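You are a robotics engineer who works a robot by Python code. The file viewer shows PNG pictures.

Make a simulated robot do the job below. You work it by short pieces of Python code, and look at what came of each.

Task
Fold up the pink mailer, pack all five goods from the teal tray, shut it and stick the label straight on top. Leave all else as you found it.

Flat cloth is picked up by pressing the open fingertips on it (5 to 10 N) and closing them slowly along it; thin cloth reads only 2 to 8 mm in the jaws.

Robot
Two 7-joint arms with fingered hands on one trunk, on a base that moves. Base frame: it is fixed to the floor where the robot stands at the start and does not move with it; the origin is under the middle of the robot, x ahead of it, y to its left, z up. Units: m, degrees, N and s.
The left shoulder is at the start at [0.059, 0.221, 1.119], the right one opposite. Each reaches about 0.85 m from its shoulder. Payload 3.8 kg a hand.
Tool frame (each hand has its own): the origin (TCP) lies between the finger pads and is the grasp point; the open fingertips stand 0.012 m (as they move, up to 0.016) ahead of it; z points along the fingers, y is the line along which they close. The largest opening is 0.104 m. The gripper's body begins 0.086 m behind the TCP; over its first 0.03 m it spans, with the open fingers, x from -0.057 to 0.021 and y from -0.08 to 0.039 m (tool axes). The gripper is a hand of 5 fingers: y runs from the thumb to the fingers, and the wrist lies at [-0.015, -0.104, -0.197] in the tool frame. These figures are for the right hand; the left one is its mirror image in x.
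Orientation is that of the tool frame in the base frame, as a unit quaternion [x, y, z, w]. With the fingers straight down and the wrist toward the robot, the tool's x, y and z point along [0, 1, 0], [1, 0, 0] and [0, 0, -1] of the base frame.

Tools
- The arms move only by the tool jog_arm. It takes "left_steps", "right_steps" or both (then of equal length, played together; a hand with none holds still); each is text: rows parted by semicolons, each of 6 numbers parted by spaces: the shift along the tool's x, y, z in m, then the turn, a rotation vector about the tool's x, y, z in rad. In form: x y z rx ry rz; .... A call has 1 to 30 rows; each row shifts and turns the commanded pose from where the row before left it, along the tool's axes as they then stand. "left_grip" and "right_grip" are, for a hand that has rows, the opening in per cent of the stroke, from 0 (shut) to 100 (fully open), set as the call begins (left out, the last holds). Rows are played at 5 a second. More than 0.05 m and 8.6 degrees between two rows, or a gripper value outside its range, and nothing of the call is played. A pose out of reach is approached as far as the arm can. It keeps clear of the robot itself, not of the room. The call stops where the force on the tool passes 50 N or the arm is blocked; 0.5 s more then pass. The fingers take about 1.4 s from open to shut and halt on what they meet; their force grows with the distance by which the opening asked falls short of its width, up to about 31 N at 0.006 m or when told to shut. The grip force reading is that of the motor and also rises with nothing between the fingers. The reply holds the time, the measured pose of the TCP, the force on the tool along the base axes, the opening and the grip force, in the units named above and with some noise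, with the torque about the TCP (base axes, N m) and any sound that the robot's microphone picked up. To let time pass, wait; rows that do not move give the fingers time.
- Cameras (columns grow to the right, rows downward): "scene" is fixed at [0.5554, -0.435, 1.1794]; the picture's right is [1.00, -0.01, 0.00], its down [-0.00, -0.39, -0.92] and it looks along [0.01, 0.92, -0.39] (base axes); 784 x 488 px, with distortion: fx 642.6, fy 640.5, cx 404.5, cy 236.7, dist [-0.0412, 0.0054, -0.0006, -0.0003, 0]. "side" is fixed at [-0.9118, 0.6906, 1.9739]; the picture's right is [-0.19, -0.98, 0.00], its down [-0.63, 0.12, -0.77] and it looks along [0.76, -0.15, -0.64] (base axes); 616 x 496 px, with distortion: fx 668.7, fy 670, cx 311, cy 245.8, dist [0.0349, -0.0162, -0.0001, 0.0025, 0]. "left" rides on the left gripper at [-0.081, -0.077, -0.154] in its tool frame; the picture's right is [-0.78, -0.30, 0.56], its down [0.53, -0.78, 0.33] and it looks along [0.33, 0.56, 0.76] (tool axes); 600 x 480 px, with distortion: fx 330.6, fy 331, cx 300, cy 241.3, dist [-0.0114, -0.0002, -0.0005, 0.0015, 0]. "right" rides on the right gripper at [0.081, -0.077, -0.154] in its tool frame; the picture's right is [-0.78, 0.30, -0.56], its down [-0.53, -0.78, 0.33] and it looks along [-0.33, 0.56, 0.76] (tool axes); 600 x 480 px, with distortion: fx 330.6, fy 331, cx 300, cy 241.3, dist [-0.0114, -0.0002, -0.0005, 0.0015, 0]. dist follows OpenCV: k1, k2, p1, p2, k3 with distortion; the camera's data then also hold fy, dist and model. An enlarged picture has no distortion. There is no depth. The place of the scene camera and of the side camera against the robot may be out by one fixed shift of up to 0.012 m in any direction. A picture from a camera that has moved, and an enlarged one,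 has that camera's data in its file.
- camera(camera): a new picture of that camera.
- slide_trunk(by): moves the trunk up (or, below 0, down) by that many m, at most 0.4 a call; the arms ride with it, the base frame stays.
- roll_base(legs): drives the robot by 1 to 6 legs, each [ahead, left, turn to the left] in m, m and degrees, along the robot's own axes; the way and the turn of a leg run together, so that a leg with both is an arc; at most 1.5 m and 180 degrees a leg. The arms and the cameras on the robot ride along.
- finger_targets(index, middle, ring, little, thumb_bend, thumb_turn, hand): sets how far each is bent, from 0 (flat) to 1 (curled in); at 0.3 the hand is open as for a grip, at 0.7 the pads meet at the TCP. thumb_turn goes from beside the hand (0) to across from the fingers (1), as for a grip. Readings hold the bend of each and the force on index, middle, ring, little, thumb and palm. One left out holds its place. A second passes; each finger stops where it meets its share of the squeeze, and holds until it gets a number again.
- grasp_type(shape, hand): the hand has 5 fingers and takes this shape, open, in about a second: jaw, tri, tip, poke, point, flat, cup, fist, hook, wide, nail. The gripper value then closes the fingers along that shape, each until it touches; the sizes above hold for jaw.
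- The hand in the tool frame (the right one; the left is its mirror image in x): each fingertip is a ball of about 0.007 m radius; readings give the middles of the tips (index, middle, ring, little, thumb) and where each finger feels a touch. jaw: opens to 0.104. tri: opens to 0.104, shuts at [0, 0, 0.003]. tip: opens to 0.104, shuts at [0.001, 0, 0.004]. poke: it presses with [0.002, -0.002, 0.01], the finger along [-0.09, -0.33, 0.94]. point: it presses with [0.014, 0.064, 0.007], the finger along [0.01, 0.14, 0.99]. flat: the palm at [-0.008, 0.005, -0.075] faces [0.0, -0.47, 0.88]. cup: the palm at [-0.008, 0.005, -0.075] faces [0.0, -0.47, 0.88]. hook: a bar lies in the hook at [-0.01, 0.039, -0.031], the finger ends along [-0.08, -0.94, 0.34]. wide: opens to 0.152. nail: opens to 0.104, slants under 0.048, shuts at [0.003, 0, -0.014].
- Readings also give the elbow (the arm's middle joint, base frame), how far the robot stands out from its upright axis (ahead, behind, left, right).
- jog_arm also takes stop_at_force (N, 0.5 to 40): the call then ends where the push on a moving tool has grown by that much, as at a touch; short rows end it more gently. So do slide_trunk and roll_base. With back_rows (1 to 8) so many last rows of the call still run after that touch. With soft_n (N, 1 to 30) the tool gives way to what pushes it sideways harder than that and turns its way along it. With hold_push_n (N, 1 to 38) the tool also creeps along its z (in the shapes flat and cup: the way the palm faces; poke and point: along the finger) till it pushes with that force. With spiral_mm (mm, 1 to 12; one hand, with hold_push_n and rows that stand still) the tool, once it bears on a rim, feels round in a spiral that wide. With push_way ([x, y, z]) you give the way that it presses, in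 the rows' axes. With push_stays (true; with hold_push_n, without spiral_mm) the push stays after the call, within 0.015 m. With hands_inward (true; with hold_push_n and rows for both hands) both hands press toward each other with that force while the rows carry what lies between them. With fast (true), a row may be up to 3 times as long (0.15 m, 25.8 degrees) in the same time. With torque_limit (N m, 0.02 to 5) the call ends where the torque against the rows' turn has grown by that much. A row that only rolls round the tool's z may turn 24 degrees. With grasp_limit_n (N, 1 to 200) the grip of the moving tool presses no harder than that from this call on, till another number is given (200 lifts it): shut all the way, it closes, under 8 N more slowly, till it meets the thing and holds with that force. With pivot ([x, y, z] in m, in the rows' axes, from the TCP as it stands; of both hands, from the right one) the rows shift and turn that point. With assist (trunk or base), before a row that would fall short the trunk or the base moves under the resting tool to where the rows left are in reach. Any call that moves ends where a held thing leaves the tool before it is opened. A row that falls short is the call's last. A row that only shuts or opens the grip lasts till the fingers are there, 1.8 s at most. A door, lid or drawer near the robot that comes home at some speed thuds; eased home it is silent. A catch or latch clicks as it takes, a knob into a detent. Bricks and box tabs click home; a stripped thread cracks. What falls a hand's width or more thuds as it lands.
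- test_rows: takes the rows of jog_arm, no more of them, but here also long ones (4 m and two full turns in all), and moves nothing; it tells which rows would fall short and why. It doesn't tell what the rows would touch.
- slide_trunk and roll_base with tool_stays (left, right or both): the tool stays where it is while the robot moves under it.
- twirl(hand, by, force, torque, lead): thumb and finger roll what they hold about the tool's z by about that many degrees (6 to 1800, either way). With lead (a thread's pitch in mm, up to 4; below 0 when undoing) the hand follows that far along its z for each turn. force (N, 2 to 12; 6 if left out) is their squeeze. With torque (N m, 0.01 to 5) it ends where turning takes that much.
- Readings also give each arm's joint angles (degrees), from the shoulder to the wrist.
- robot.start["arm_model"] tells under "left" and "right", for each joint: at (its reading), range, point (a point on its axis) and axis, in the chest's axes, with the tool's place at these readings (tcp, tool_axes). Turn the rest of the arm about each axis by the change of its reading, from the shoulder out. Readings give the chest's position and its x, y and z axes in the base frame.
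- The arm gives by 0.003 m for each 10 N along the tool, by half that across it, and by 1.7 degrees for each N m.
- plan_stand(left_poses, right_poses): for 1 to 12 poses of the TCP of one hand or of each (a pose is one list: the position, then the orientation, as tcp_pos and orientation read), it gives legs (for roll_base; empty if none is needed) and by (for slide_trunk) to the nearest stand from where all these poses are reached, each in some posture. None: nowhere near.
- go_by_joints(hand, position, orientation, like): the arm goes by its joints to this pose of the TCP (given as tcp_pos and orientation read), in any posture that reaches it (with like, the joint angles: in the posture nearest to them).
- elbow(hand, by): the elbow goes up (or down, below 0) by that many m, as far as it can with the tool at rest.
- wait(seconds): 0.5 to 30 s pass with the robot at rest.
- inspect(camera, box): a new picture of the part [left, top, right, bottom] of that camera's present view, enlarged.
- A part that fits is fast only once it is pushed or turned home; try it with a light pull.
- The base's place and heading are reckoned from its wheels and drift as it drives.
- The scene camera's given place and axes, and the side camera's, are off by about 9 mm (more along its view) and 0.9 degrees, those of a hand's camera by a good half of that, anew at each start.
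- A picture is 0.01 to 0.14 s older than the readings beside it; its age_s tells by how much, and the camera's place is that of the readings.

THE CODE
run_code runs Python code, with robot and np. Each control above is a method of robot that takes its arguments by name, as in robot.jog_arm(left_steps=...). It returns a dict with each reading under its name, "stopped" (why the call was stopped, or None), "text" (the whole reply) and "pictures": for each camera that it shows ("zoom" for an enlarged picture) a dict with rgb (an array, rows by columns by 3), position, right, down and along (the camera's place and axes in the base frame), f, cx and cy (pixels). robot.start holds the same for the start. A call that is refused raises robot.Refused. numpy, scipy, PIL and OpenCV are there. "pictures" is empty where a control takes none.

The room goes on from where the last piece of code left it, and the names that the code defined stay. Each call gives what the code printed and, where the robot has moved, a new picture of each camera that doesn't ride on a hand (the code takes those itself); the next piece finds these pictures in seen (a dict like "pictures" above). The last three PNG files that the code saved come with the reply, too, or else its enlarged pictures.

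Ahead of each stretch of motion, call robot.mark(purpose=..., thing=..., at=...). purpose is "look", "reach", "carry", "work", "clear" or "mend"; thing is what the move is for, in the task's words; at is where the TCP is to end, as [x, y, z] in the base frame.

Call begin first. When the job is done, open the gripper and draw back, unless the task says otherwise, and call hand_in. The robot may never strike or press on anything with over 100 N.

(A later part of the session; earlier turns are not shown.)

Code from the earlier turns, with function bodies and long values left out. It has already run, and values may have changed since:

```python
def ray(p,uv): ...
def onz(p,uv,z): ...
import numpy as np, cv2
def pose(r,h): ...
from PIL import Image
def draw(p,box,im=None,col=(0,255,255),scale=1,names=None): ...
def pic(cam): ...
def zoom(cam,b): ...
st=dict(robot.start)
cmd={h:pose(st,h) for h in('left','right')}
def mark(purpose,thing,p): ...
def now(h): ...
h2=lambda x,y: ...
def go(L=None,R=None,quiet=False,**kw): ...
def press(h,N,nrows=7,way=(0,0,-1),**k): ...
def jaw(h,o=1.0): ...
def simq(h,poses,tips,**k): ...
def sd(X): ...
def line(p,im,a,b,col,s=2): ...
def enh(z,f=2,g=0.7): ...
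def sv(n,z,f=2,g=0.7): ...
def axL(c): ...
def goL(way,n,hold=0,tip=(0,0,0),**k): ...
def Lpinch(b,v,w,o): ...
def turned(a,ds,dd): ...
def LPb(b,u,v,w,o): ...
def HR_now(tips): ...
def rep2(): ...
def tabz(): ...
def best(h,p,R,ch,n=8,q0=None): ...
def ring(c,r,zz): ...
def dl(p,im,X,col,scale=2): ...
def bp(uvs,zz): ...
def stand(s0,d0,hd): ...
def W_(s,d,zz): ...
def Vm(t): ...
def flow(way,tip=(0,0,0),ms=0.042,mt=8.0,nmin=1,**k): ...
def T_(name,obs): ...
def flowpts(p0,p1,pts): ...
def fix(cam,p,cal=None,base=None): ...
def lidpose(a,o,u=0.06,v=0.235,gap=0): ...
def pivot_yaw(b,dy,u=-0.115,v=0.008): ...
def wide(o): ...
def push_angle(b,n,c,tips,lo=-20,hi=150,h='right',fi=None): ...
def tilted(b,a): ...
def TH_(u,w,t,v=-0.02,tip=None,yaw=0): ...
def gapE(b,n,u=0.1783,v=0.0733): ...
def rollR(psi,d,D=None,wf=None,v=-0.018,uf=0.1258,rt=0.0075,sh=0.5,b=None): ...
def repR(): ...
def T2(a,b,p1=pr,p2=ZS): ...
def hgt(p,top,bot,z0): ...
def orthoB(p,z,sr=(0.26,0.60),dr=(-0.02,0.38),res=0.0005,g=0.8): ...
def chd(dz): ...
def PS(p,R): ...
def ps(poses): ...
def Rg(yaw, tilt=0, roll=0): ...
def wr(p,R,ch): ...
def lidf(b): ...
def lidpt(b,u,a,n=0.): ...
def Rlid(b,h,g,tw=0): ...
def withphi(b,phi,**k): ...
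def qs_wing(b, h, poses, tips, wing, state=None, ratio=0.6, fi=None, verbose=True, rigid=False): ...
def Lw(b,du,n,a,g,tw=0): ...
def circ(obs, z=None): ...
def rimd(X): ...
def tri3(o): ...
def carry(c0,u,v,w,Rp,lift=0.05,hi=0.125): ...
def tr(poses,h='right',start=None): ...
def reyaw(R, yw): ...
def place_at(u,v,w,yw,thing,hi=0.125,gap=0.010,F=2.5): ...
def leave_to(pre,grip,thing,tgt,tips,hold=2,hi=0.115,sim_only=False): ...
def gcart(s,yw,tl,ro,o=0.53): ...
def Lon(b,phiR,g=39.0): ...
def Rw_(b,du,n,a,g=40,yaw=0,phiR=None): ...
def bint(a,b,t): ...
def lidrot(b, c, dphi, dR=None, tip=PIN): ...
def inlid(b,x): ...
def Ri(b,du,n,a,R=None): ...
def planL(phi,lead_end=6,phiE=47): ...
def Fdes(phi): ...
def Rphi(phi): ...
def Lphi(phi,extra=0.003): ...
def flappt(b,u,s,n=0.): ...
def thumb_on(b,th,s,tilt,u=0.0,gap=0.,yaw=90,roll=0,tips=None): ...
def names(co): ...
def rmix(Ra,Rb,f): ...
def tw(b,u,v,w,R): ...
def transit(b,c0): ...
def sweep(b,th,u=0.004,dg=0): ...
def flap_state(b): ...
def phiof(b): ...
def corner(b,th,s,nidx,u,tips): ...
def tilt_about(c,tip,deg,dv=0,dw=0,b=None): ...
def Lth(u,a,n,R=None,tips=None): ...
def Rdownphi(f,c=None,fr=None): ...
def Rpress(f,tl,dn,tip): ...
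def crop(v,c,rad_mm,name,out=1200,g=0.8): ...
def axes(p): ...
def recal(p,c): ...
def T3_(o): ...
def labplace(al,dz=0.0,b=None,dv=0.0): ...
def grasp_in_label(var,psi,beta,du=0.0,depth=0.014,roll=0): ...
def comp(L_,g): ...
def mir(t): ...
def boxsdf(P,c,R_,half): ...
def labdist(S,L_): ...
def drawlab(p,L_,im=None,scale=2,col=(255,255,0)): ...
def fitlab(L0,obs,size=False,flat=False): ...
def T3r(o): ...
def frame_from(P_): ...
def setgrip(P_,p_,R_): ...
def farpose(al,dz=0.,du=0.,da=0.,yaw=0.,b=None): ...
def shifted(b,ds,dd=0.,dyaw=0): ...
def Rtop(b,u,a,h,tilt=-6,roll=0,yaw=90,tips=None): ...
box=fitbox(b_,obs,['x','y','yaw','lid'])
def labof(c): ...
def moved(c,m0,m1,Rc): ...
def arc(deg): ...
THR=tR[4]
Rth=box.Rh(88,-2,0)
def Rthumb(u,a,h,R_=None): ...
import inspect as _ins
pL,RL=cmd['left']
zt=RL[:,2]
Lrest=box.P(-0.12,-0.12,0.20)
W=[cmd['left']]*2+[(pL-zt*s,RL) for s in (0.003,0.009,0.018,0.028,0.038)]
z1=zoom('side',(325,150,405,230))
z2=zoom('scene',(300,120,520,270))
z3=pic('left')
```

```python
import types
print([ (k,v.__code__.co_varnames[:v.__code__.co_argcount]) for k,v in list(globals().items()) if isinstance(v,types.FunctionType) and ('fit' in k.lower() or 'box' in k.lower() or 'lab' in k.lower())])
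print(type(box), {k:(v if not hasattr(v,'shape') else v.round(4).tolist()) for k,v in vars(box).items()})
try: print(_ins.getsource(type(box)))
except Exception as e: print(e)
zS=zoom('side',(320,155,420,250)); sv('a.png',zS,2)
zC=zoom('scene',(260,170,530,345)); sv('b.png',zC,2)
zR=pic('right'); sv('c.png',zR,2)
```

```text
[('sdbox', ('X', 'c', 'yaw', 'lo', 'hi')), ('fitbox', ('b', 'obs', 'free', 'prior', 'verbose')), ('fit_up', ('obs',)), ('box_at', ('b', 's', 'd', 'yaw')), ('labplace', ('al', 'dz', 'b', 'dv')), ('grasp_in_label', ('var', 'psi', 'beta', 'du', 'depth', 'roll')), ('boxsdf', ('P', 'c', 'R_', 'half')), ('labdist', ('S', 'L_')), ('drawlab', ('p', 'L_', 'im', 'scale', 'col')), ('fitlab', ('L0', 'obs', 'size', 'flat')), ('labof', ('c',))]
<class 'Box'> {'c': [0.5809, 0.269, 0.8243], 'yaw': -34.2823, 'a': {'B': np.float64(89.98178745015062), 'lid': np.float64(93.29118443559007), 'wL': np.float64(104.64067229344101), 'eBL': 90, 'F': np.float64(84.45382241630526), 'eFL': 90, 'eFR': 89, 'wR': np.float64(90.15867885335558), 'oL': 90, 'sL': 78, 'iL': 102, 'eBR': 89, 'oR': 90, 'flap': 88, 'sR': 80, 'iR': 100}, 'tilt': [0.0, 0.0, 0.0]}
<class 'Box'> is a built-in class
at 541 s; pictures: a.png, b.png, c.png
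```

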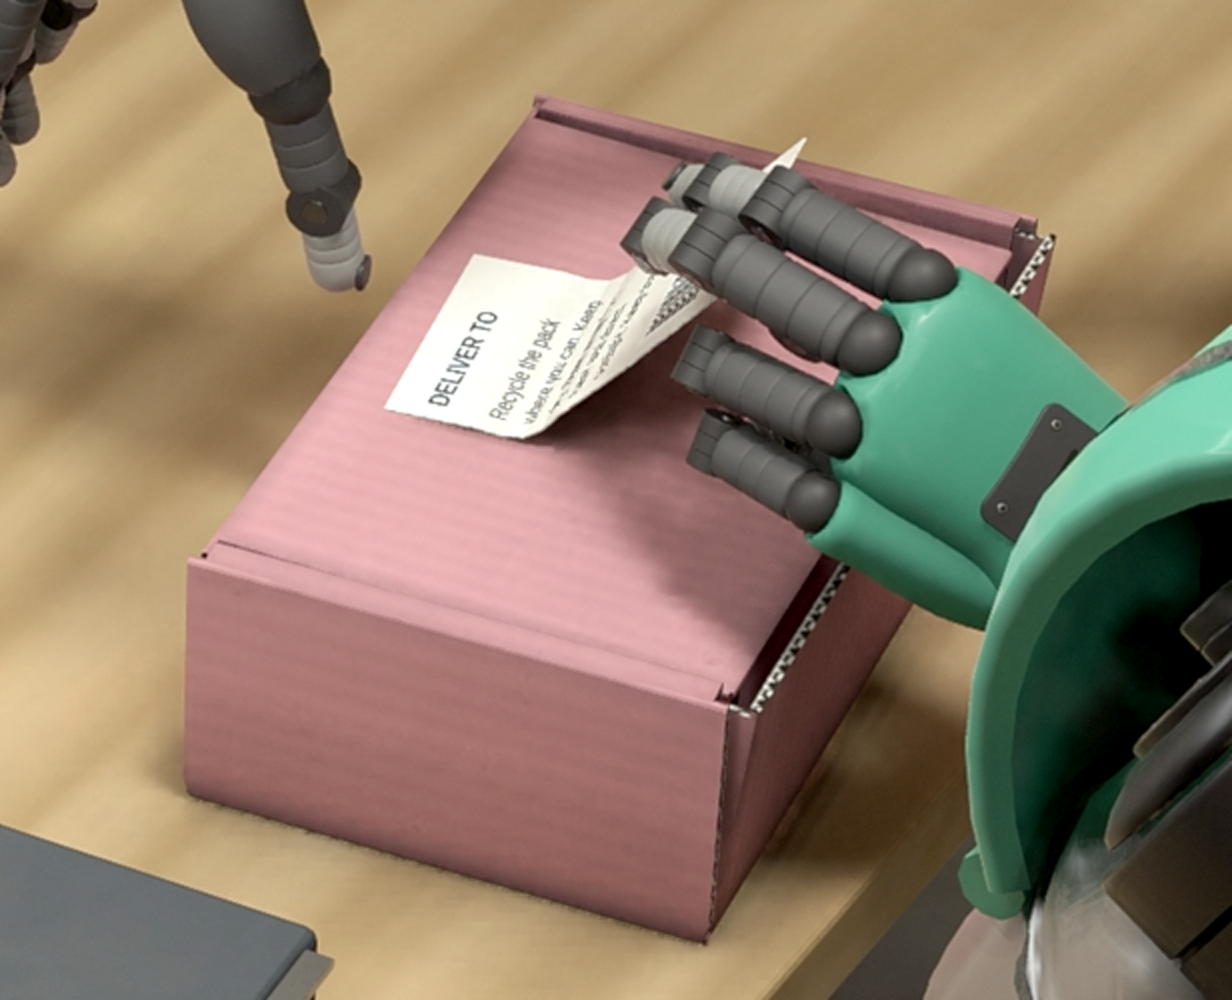

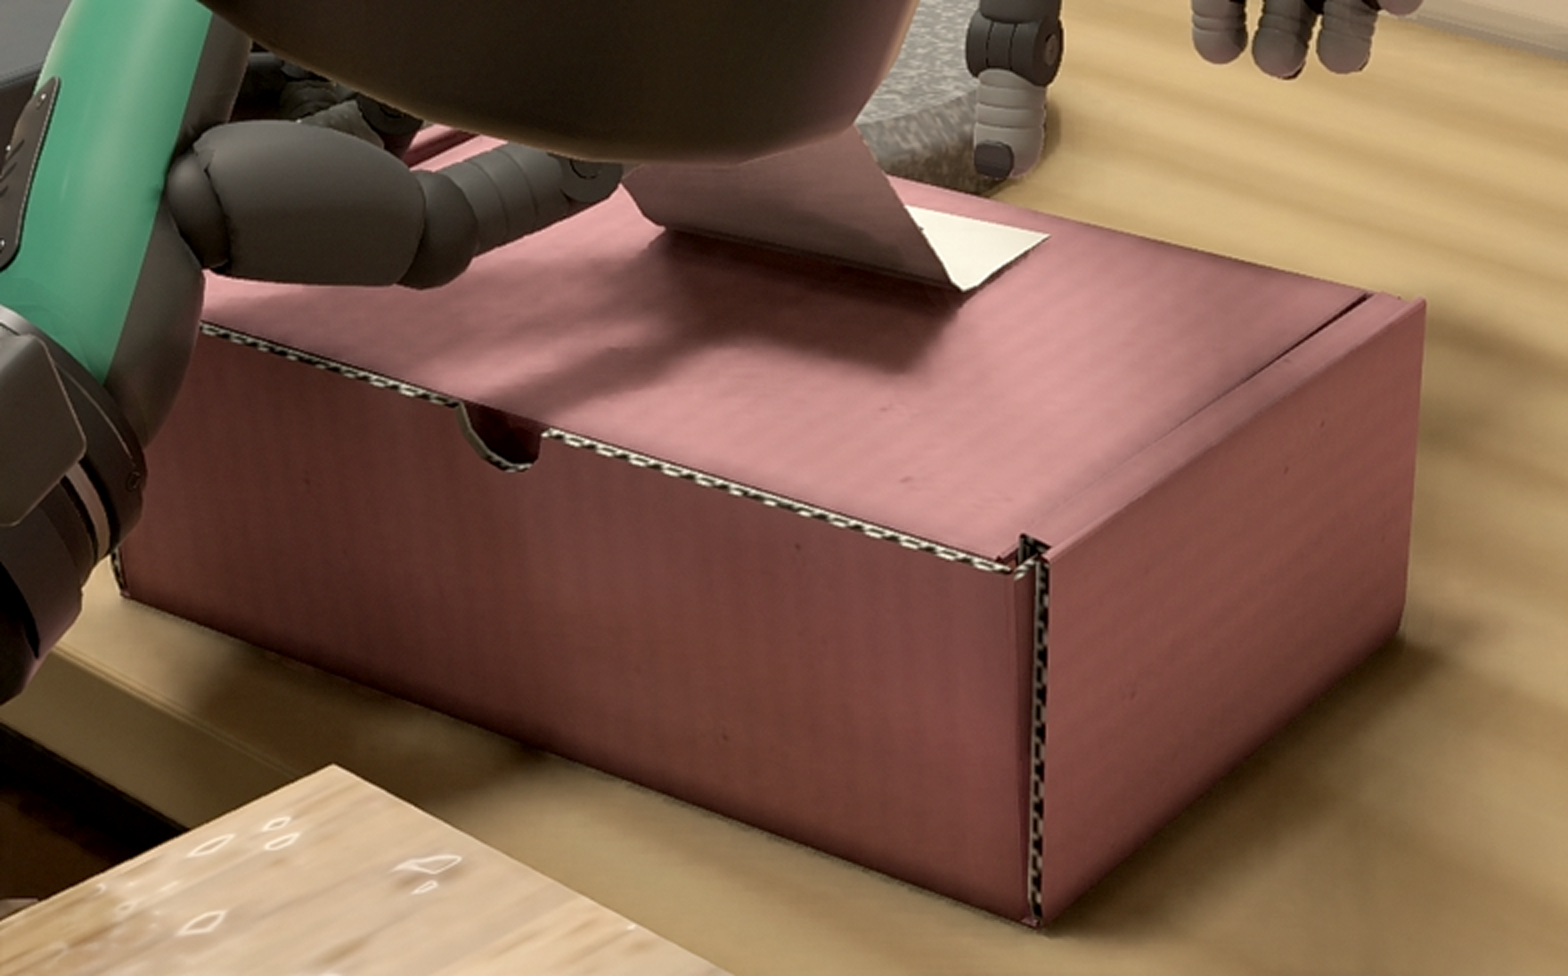

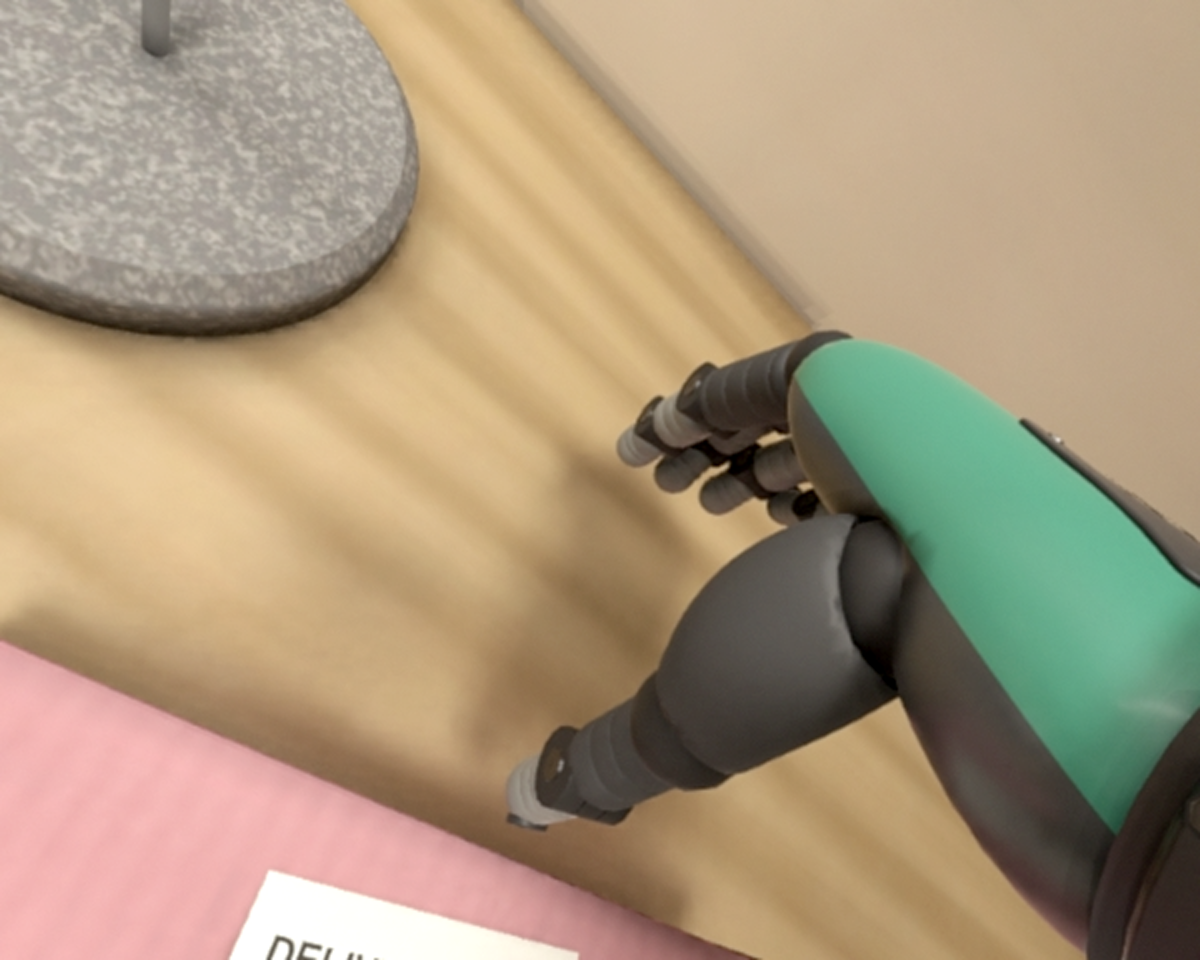

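```python
import copy
zt_=0.8243+0.071
A_=onz(z1,np.array([(25,330),(224,60),(343,411),(527,135)],float),zt_); B_=onz(z1,np.array([(85,363),(292,91),(407,449),(599,171)],float),zt_)
A2=onz(z2,np.array([(255,375),(305,387)],float),zt_); B2=onz(z2,np.array([(152,398),(203,414)],float),zt_)
print(box.inv(A_).round(4)); print(((B_-A_)*1000).round(1)); print(((B2-A2)*1000).round(1))
A=np.vstack([A_,A2])[:,:2];B=np.vstack([B_,B2])[:,:2]
ca,cb=A.mean(0),B.mean(0); H=(A-ca).T@(B-cb); th=np.arctan2(H[0,1]-H[1,0],H[0,0]+H[1,1]); R2=np.array([[np.cos(th),-np.sin(th)],[np.sin(th),np.cos(th)]])
box_old=copy.deepcopy(box)
nb_=copy.deepcopy(box); c=np.array(box.c,float); c[:2]=R2@(c[:2]-ca)+cb; nb_.c=c if isinstance(box.c,np.ndarray) else list(c); nb_.yaw=box.yaw+np.degrees(th)
print(np.degrees(th),nb_.c,nb_.yaw,sd(np.array(nb_.c)))
for nm,zz in (('a.png',zS),('b.png',zC),('c.png',zR)):
    im=draw(zz,nb_,scale=2) ; (im if isinstance(im,Image.Image) else Image.fromarray(im)).save(nm)
```

```text
[[-0.1154  0.0744  0.071 ]
 [ 0.1218  0.0717  0.071 ]
 [-0.1153 -0.0717  0.071 ]
 [ 0.1177 -0.0795  0.071 ]]
[[-28.4 -20.6   0. ]
 [-32.1 -25.    0. ]
 [-30.5 -19.6   0. ]
 [-34.7 -23.7   0. ]]
[[-33.7 -18.7   0. ]
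 [-33.2 -21.4   0. ]]
-1.393726223367529 [0.5493 0.2472 0.8243] -35.676031854362776 [[-0.1335  0.1201]]
at 541 s; pictures: a.png, b.png, c.png
```

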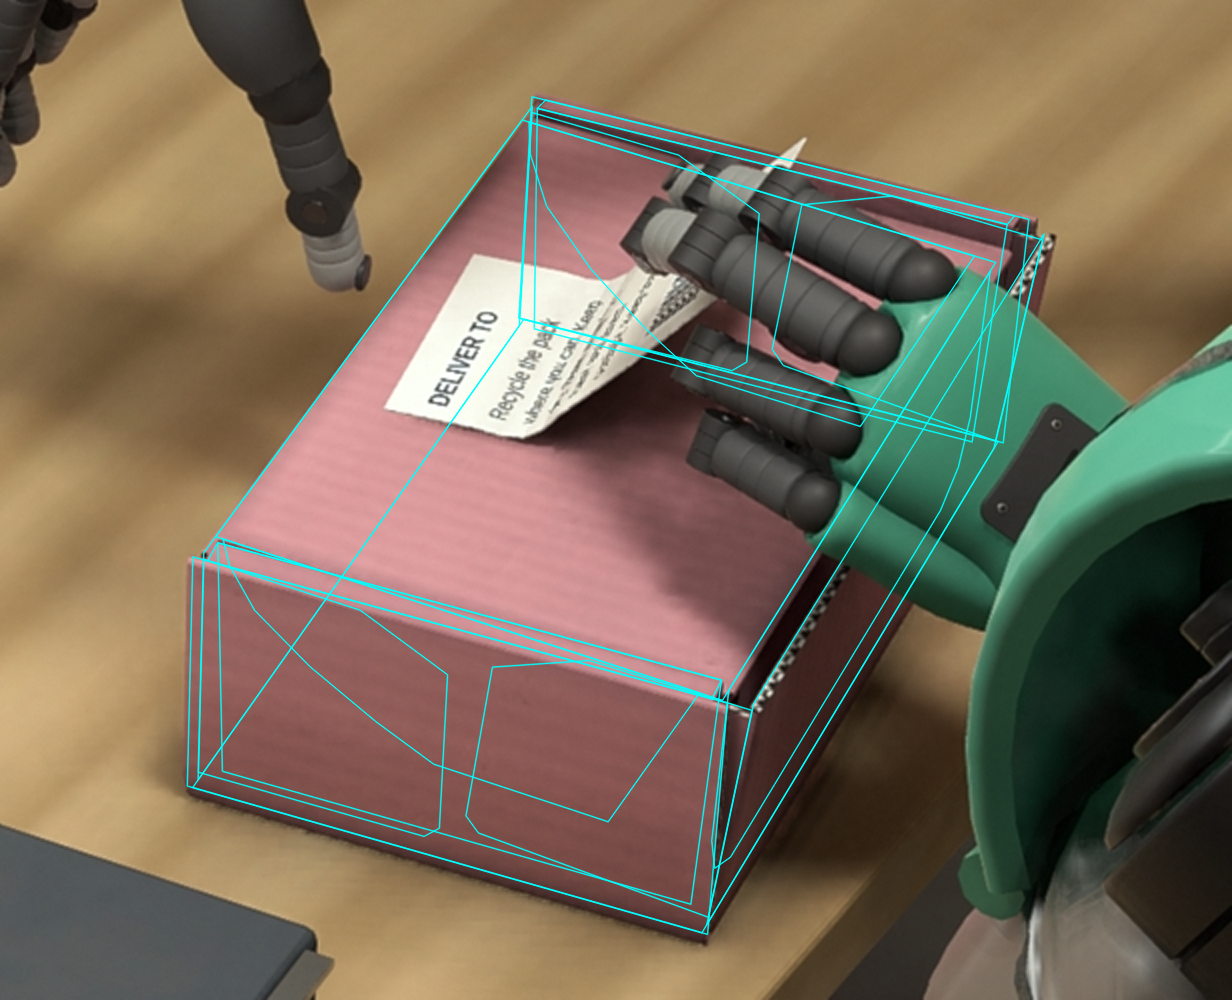

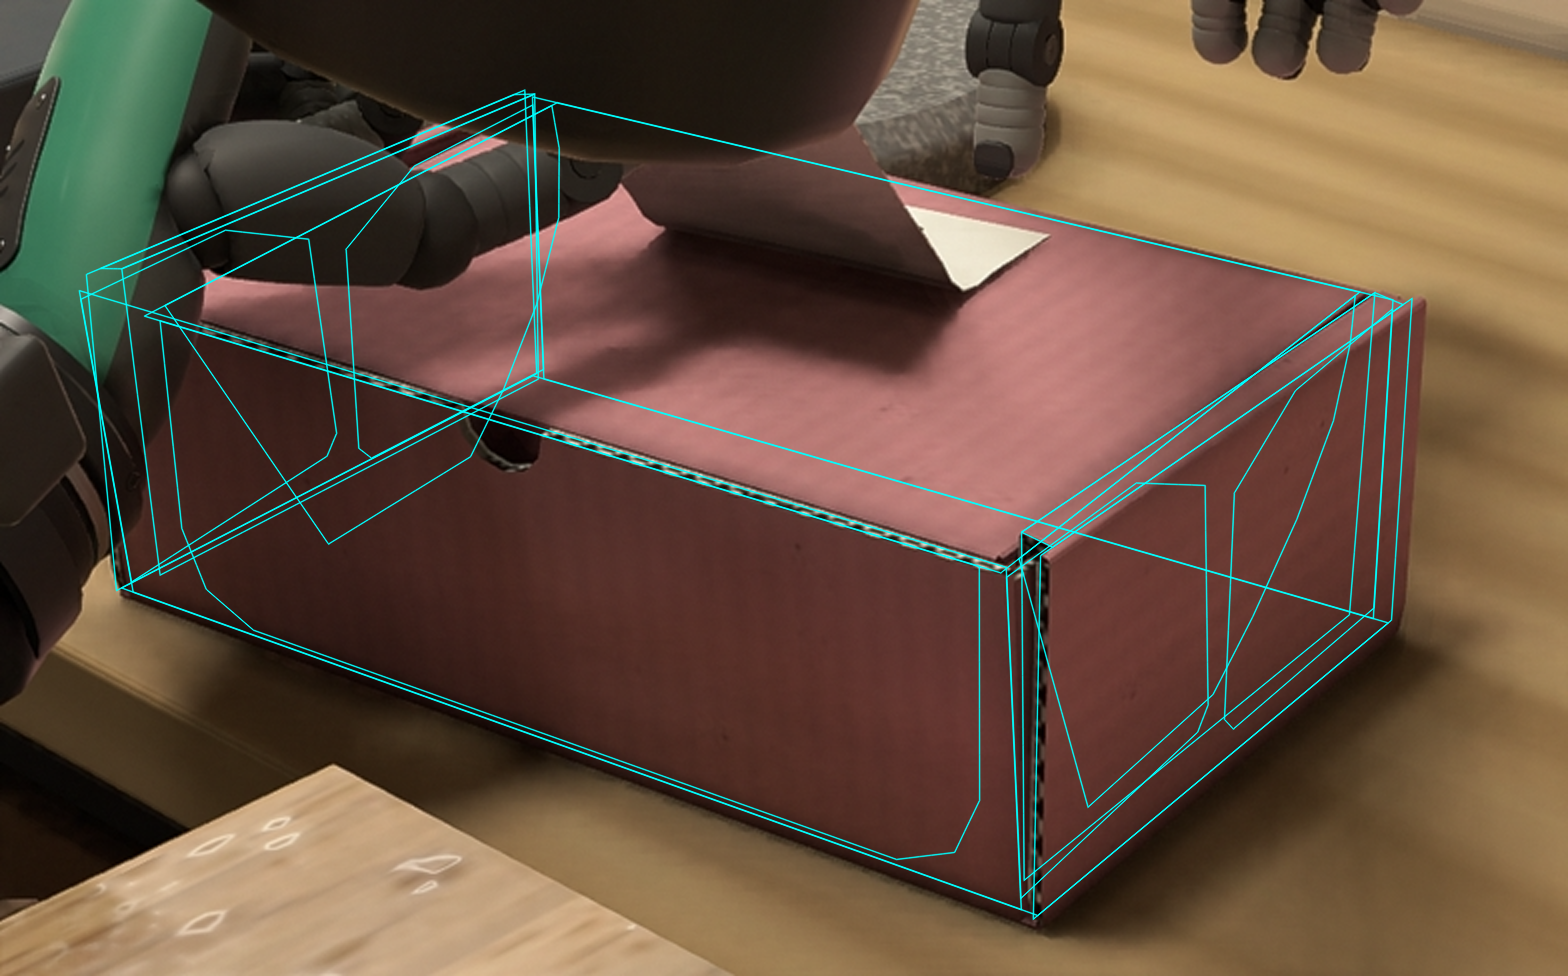

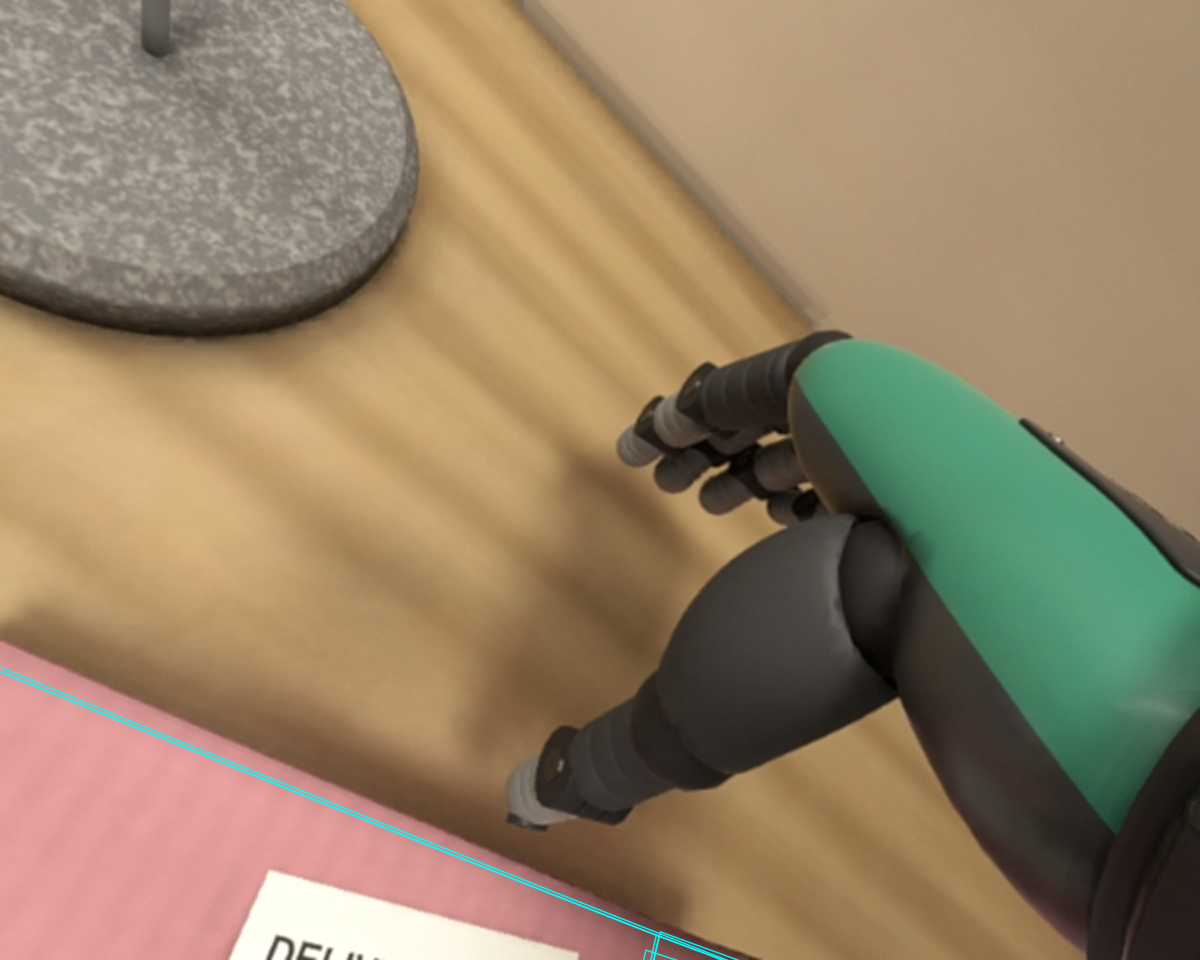

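```python
box=nb_
U,A,N=lidf(box)
pL,RL=cmd['left']
pm,Rm_=pose(st,'left')
tipsL=np.array(st['left_fingertips']); print(tipsL)
tch=pm+Rm_@np.array(st['left_touch'][4]); print('touch lid',inlid(box,tch)*1000,'thumb centre',inlid(box,pm+Rm_@tipsL[4])*1000)
zL=pic('left')
# label corners
for nm,o in (('crease R',[(zC,h2(962,290)),(zS,h2(607,279)),(zL,h2(758,835))]),('far R',[(zC,h2(1050,235)),(zS,h2(473,254))]),('near R',[(zS,h2(805,138)),(zL,h2(815,658))]),('crease L',[(zC,h2(660,226)),(zS,h2(525,439))]),('far L',[(zS,h2(385,408)),(zR,h2(269,871))])):
    X,e=T3r(o); print(nm,(inlid(box,X)*1000).round(1),e)
Rp=Rthumb(-0.006,0.038,0.0)
print(inlid(box,cmd['right'][0]+cmd['right'][1]@THR)*1000)
WR=flow([cmd['right'],(cmd['right'][0]+[0,0,0.010],Rth),Rthumb(-0.006,0.030,0.010),Rthumb(-0.006,0.038,0.001)],ms=0.018)
print(len(WR),tr(WR,'right'))
oR,qR=simq('right',WR,jaw('right',0.88),box=box,other=now('left'),thr=0.02)
from scipy.spatial.transform import Rotation as Rot_
TCH=np.array(st['left_touch'][4])
cre=lidpt(box,inlid(box,tch)[0],0.050,0.001); rad=np.linalg.norm(tch-cre); ang0=np.degrees(np.arcsin((tch-cre)@N/rad)); print('rad',rad,'ang',ang0, U,A,N)
def Lpeel(ang,pitch,extra=0.):
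    x=cre+(rad+extra)*(A*np.cos(np.radians(ang))+N*np.sin(np.radians(ang)))
    R_=Rot_.from_rotvec(-U*np.radians(pitch)).as_matrix()@RL
    return (x-R_@TCH,R_)
for ang,pitch in ((25,20),(22,30),(20,40),(18,50)):
    W=[Lpeel(ang0+(ang-ang0)*s,pitch*s) for s in np.linspace(0,1,9)[1:]]
    print(ang,pitch,'z tool',(box.R.T@W[-1][1][:,2]).round(2),tr(W,'left'))
    simq('left',W,tipsL,box=box,other=oR[-1],thr=0.02,every=2)
```

```text
[[-0.0074  0.0168  0.0034]
 [ 0.0091  0.0183  0.0036]
 [ 0.025  -0.0068 -0.056 ]
 [ 0.036  -0.0077 -0.0622]
 [-0.001  -0.0176  0.0035]]
touch lid [-2.7777 91.13   50.644 ] thumb centre [-2.3276 95.9134 47.0977]
crease R [41.5 50.1  3.1] [0.5, 0.1, 0.6]
far R [38.9 12.3  0.5] [0.5, 0.5]
near R [44.3 97.3 63. ] [0.0, 0.0]
crease L [-33.8  55.6   2.6] [1.1, 1.1]
far L [-38.8  16.5   0.2] [2.2, 2.4]
[  9.5979 -16.856    5.6145]
7 OK
   0  thumb/B:14 thumb/lid:14 
   1  thumb/lid:13 thumb/B:13 
   2  thumb/lid:8 thumb/B:10 
   3  thumb/lid:8 thumb/B:14 
   4  thumb/lid:9 
   5  thumb/lid:7 
   6  thumb/lid:0 ('q', [66.0, 47.0, -69.0, 104.0, -132.0, 67.0, -137.0], 'elb', [0.19, -0.28, 0.27])
rad 0.06446863527773013 ang 50.35830381699926 [ 0.8123 -0.5832  0.    ] [-0.5823 -0.811  -0.0571] [-0.0333 -0.0464  0.9984]
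25 20 z tool [ 0.4   0.83 -0.38] OK
   4  little/F:19 thumb/F:19 
   6  little/F:14 thumb/F:15 thumb/lid:17 little/lid:19 
   7  little/F:12 thumb/F:12 thumb/lid:16 little/lid:18 thumb/flap:19 ring/F:19 little/flap:20 ('q', [29.0, -9.0, -83.0, 83.0, -72.0, -100.0, 129.0], 'elb', [-0.37, -0.22, 0.11])
22 30 z tool [ 0.4   0.75 -0.52] OK
   4  little/F:20 
   6  thumb/F:16 little/F:17 thumb/lid:19 
   7  thumb/F:14 little/F:15 thumb/lid:15 ('q', [27.0, -9.0, -79.0, 88.0, -65.0, -99.0, 124.0], 'elb', [-0.37, -0.23, 0.11])
20 40 z tool [ 0.4   0.65 -0.64] OK
   6  thumb/lid:18 thumb/F:19 
   7  thumb/lid:14 thumb/F:17 little/F:19 ('q', [26.0, -10.0, -74.0, 92.0, -58.0, -99.0, 118.0], 'elb', [-0.37, -0.23, 0.11])
18 50 z tool [ 0.4   0.53 -0.75] OK
   6  thumb/lid:17 
   7  thumb/lid:13 middle/lid:15 ('q', [24.0, -13.0, -69.0, 95.0, -51.0, -100.0, 113.0], 'elb', [-0.36, -0.24, 0.11])
at 541 s; pictures: scene, side
```

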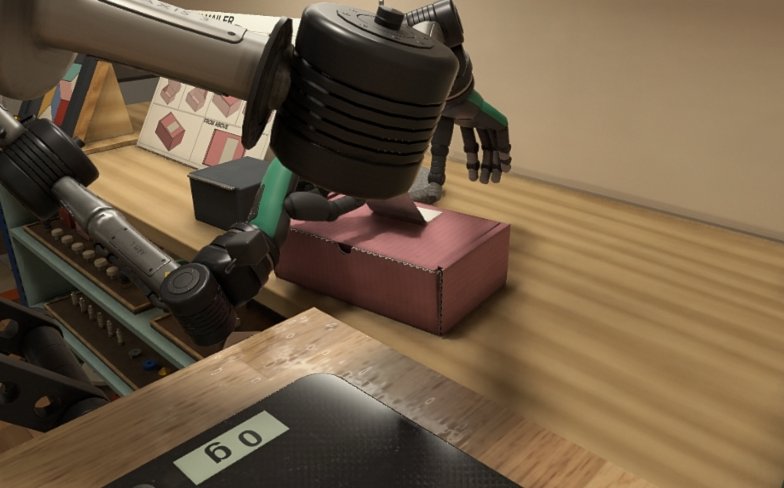

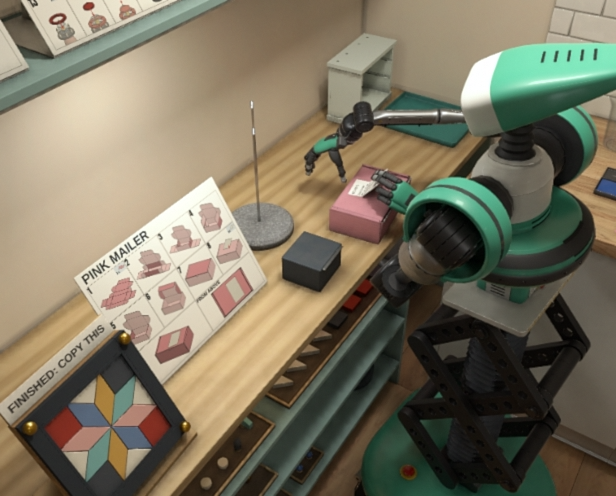

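```python
def onlid(p,uv,n=0.0005,b=None):
    b=b or box; U,A,N=lidf(b); o=np.array(p['position']); v=ray(p,np.atleast_2d(np.array(uv,float))); x0=lidpt(b,0,0,n)
    t=((x0-o)@N)/(v@N); return np.array([inlid(b,x) for x in o+v*t[:,None]])
print('R cam back edge',(onlid(zR,[h2(0,641),h2(400,812),h2(755,958)],-0.001)*1000).round(1))
print('R cam label far',(onlid(zR,[h2(269,871),h2(579,956),h2(230,958)])*1000).round(1))
print('side back edge',(onlid(zS,[h2(218,535),h2(533,112)],-0.001)*1000).round(1))
print('side label',(onlid(zS,[h2(385,408),h2(473,254)])*1000).round(1),(onlid(zS,[h2(525,439),h2(607,279)],0.003)*1000).round(1))
print('side left edge of lid',(onlid(zS,[h2(218,541),h2(718,684)],0)*1000).round(1))
print('scene back edge',(onlid(zC,[h2(890,176),h2(1360,290)],-0.001)*1000).round(1))
print('scene label',(onlid(zC,[h2(905,205),h2(1050,235)])*1000).round(1),(onlid(zC,[h2(660,226),h2(962,290)],0.003)*1000).round(1))
zS2=zoom('side',(345,172,385,204)); sv('a.png',zS2,2)
zR2=zoom('right',(90,330,400,480)); sv('b.png',zR2,2)
zL2=zoom('left',(240,270,440,450)); sv('c.png',zL2,2,0.6)
```

```text
R cam back edge [[-101.9   -3.8   -1. ]
 [ -20.2   -3.2   -1. ]
 [  91.3   -2.9   -1. ]]
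R cam label far [[-40.   14.5   0.5]
 [ 34.6  10.3   0.5]
 [-38.9  29.1   0.5]]
side back edge [[-106.8    0.7   -1. ]
 [ 111.2    1.6   -1. ]]
side label [[-37.6  18.3   0.5]
 [ 38.1  12.8   0.5]] [[-35.6  56.8   3. ]
 [ 41.6  50.    3. ]]
side left edge of lid [[-110.3    2.1   -0. ]
 [-103.3  135.9    0. ]]
scene back edge [[-11.6  -1.4  -1. ]
 [107.2   0.2  -1. ]]
scene label [[ 2.5 13.4  0.5]
 [38.6 11.3  0.5]] [[-34.   54.2   3. ]
 [ 40.6  49.    3. ]]
at 541 s; pictures: a.png, b.png, c.png
```

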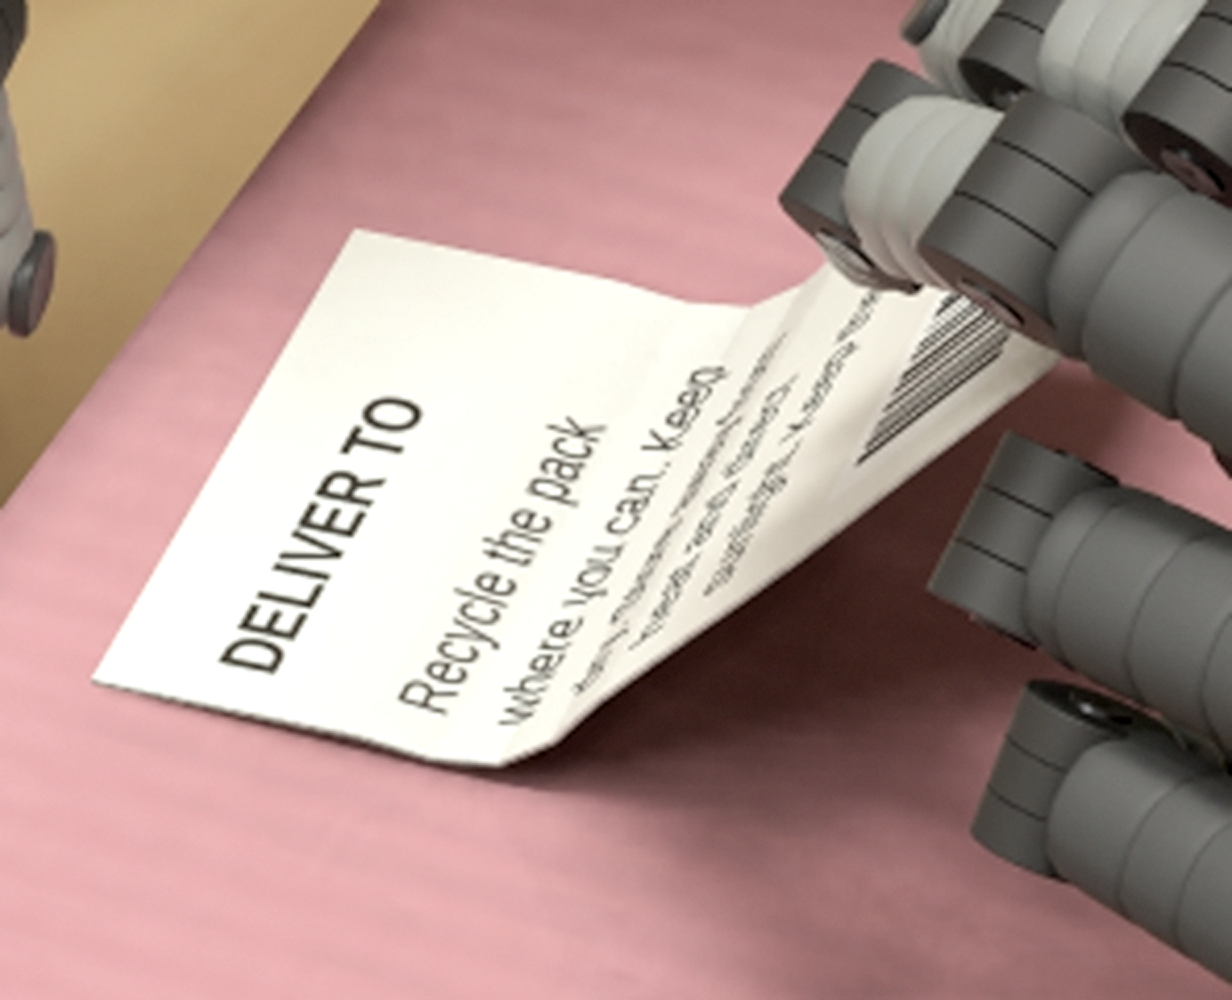

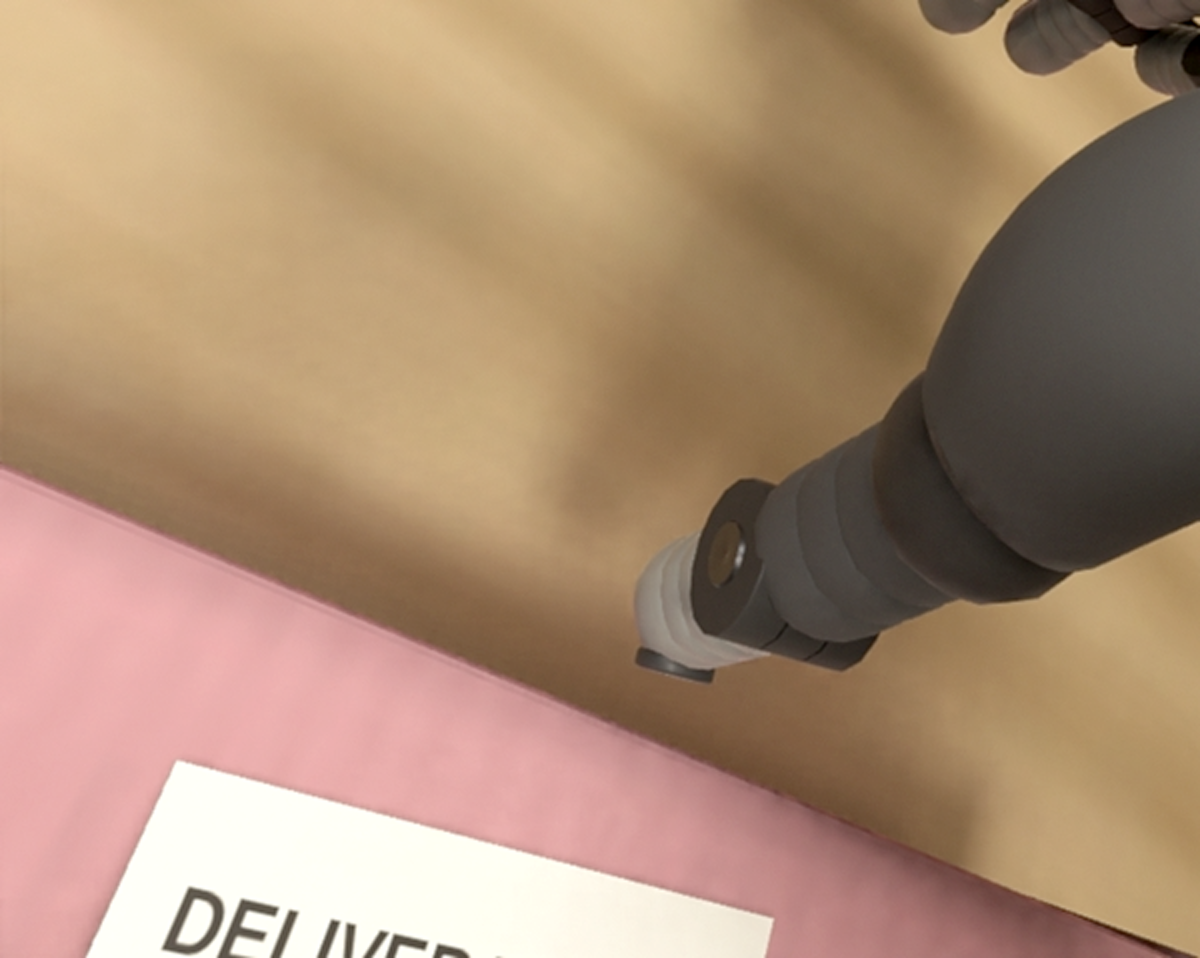

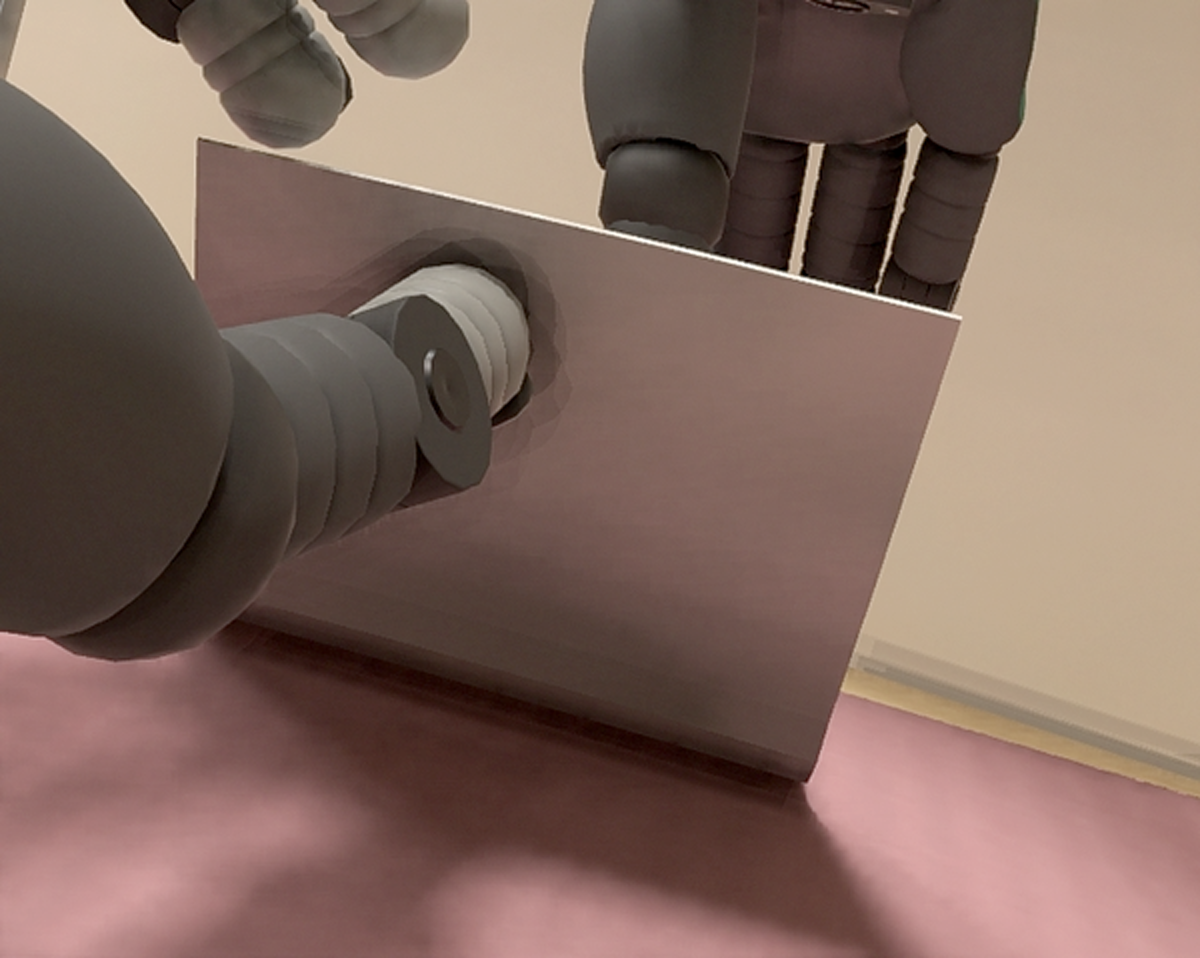

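```python
tgt=Rthumb(0.060,0.036,0.001)
WR=flow([cmd['right'],(cmd['right'][0]+[0.002,-0.002,0.009],Rth),Rthumb(0.050,0.026,0.009),tgt],ms=0.018)
print(len(WR),tr(WR,'right'))
oR,qR=simq('right',WR,jaw('right',0.88),box=box,other=now('left'),thr=0.008)
mark('mend','pink mailer',tgt[0])
r=go(R=WR)
r=press('right',8,nrows=6,push_stays=True)
print(inlid(box,pose(st,'right')[0]+pose(st,'right')[1]@np.array(st['right_fingertips'][4]))*1000)
zS=zoom('side',(320,155,420,250)); sv('a.png',zS,2)
zR=pic('right'); sv('c.png',zR,2)
```

```text
8 OK
   2  thumb/lid:8 
   3  thumb/lid:6 
   4  thumb/lid:7 
   5  thumb/lid:8 
   6  thumb/lid:5 
   7  thumb/lid:0 ('q', [66.0, 53.0, -67.0, 101.0, -126.0, 62.0, -146.0], 'elb', [0.21, -0.31, 0.28])
t 542.7 stopped: None
  left {'tcp_pos': [0.5234, 0.2349, 0.9544], 'wrist_force': [0.5, -0.7, -0.1], 'torque': [0.01, 0.0, 0.01], 'width': 0.0211, 'finger forces': [0.0, 0.0, 0.0, 0.0, 0.3, 0.0]}
  right {'tcp_pos': [0.6518, 0.284, 0.9077], 'wrist_force': [-0.2, -0.3, -0.4], 'torque': [-0.01, -0.02, 0.02], 'width': 0.0921, 'finger forces': [0.1, 0.1, 0.0, 0.0, 0.1, 0.0]}
  + left_touch [None, None, None, None, [0.0002, -0.0136, 0.0081]]
  + right joints allow a turn about the tool's z of [150.0, -20.0]
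  err right [ 1.5  0.3 -0.7] 0.2 elbow [0.5396, -0.126, 1.107] [66.1, 52.7, -67.5, 100.1, -126.1, 61.7, -145.9]
t 544.4 stopped: None
  left {'tcp_pos': [0.5231, 0.235, 0.9544], 'wrist_force': [0.4, -0.1, -0.3], 'torque': [-0.03, 0.01, 0.0], 'width': 0.0231, 'finger forces': [0.1, 0.1, 0.0, 0.0, 0.4, 0.0]}
  right {'tcp_pos': [0.6509, 0.2843, 0.9027], 'wrist_force': [0.0, 0.6, 7.3], 'torque': [-0.35, 0.26, -0.05], 'width': 0.0914, 'finger forces': [0.0, 0.0, 0.0, 0.0, 7.6, 0.0]}
  + left_mean force [0.22, -0.13, -0.22]
  + left_touch [None, None, None, None, [-0.0008, -0.014, 0.0065]]
  + right_mean force [0.13, -0.02, 5.16]
  + right_still pressing with 8
  + right_touch [None, None, None, None, [0.0003, -0.0546, 0.0083]]
  + right joints allow a turn about the tool's z of [150.0, -20.0]
  err right [ 0.6  0.6 -5.7] 0.6 elbow [0.54, -0.1251, 1.1053] [65.9, 52.1, -67.8, 99.3, -126.1, 61.6, -146.1]
[59.5841 36.7953  4.5522]
at 544 s; pictures: scene, side, a.png, c.png
```

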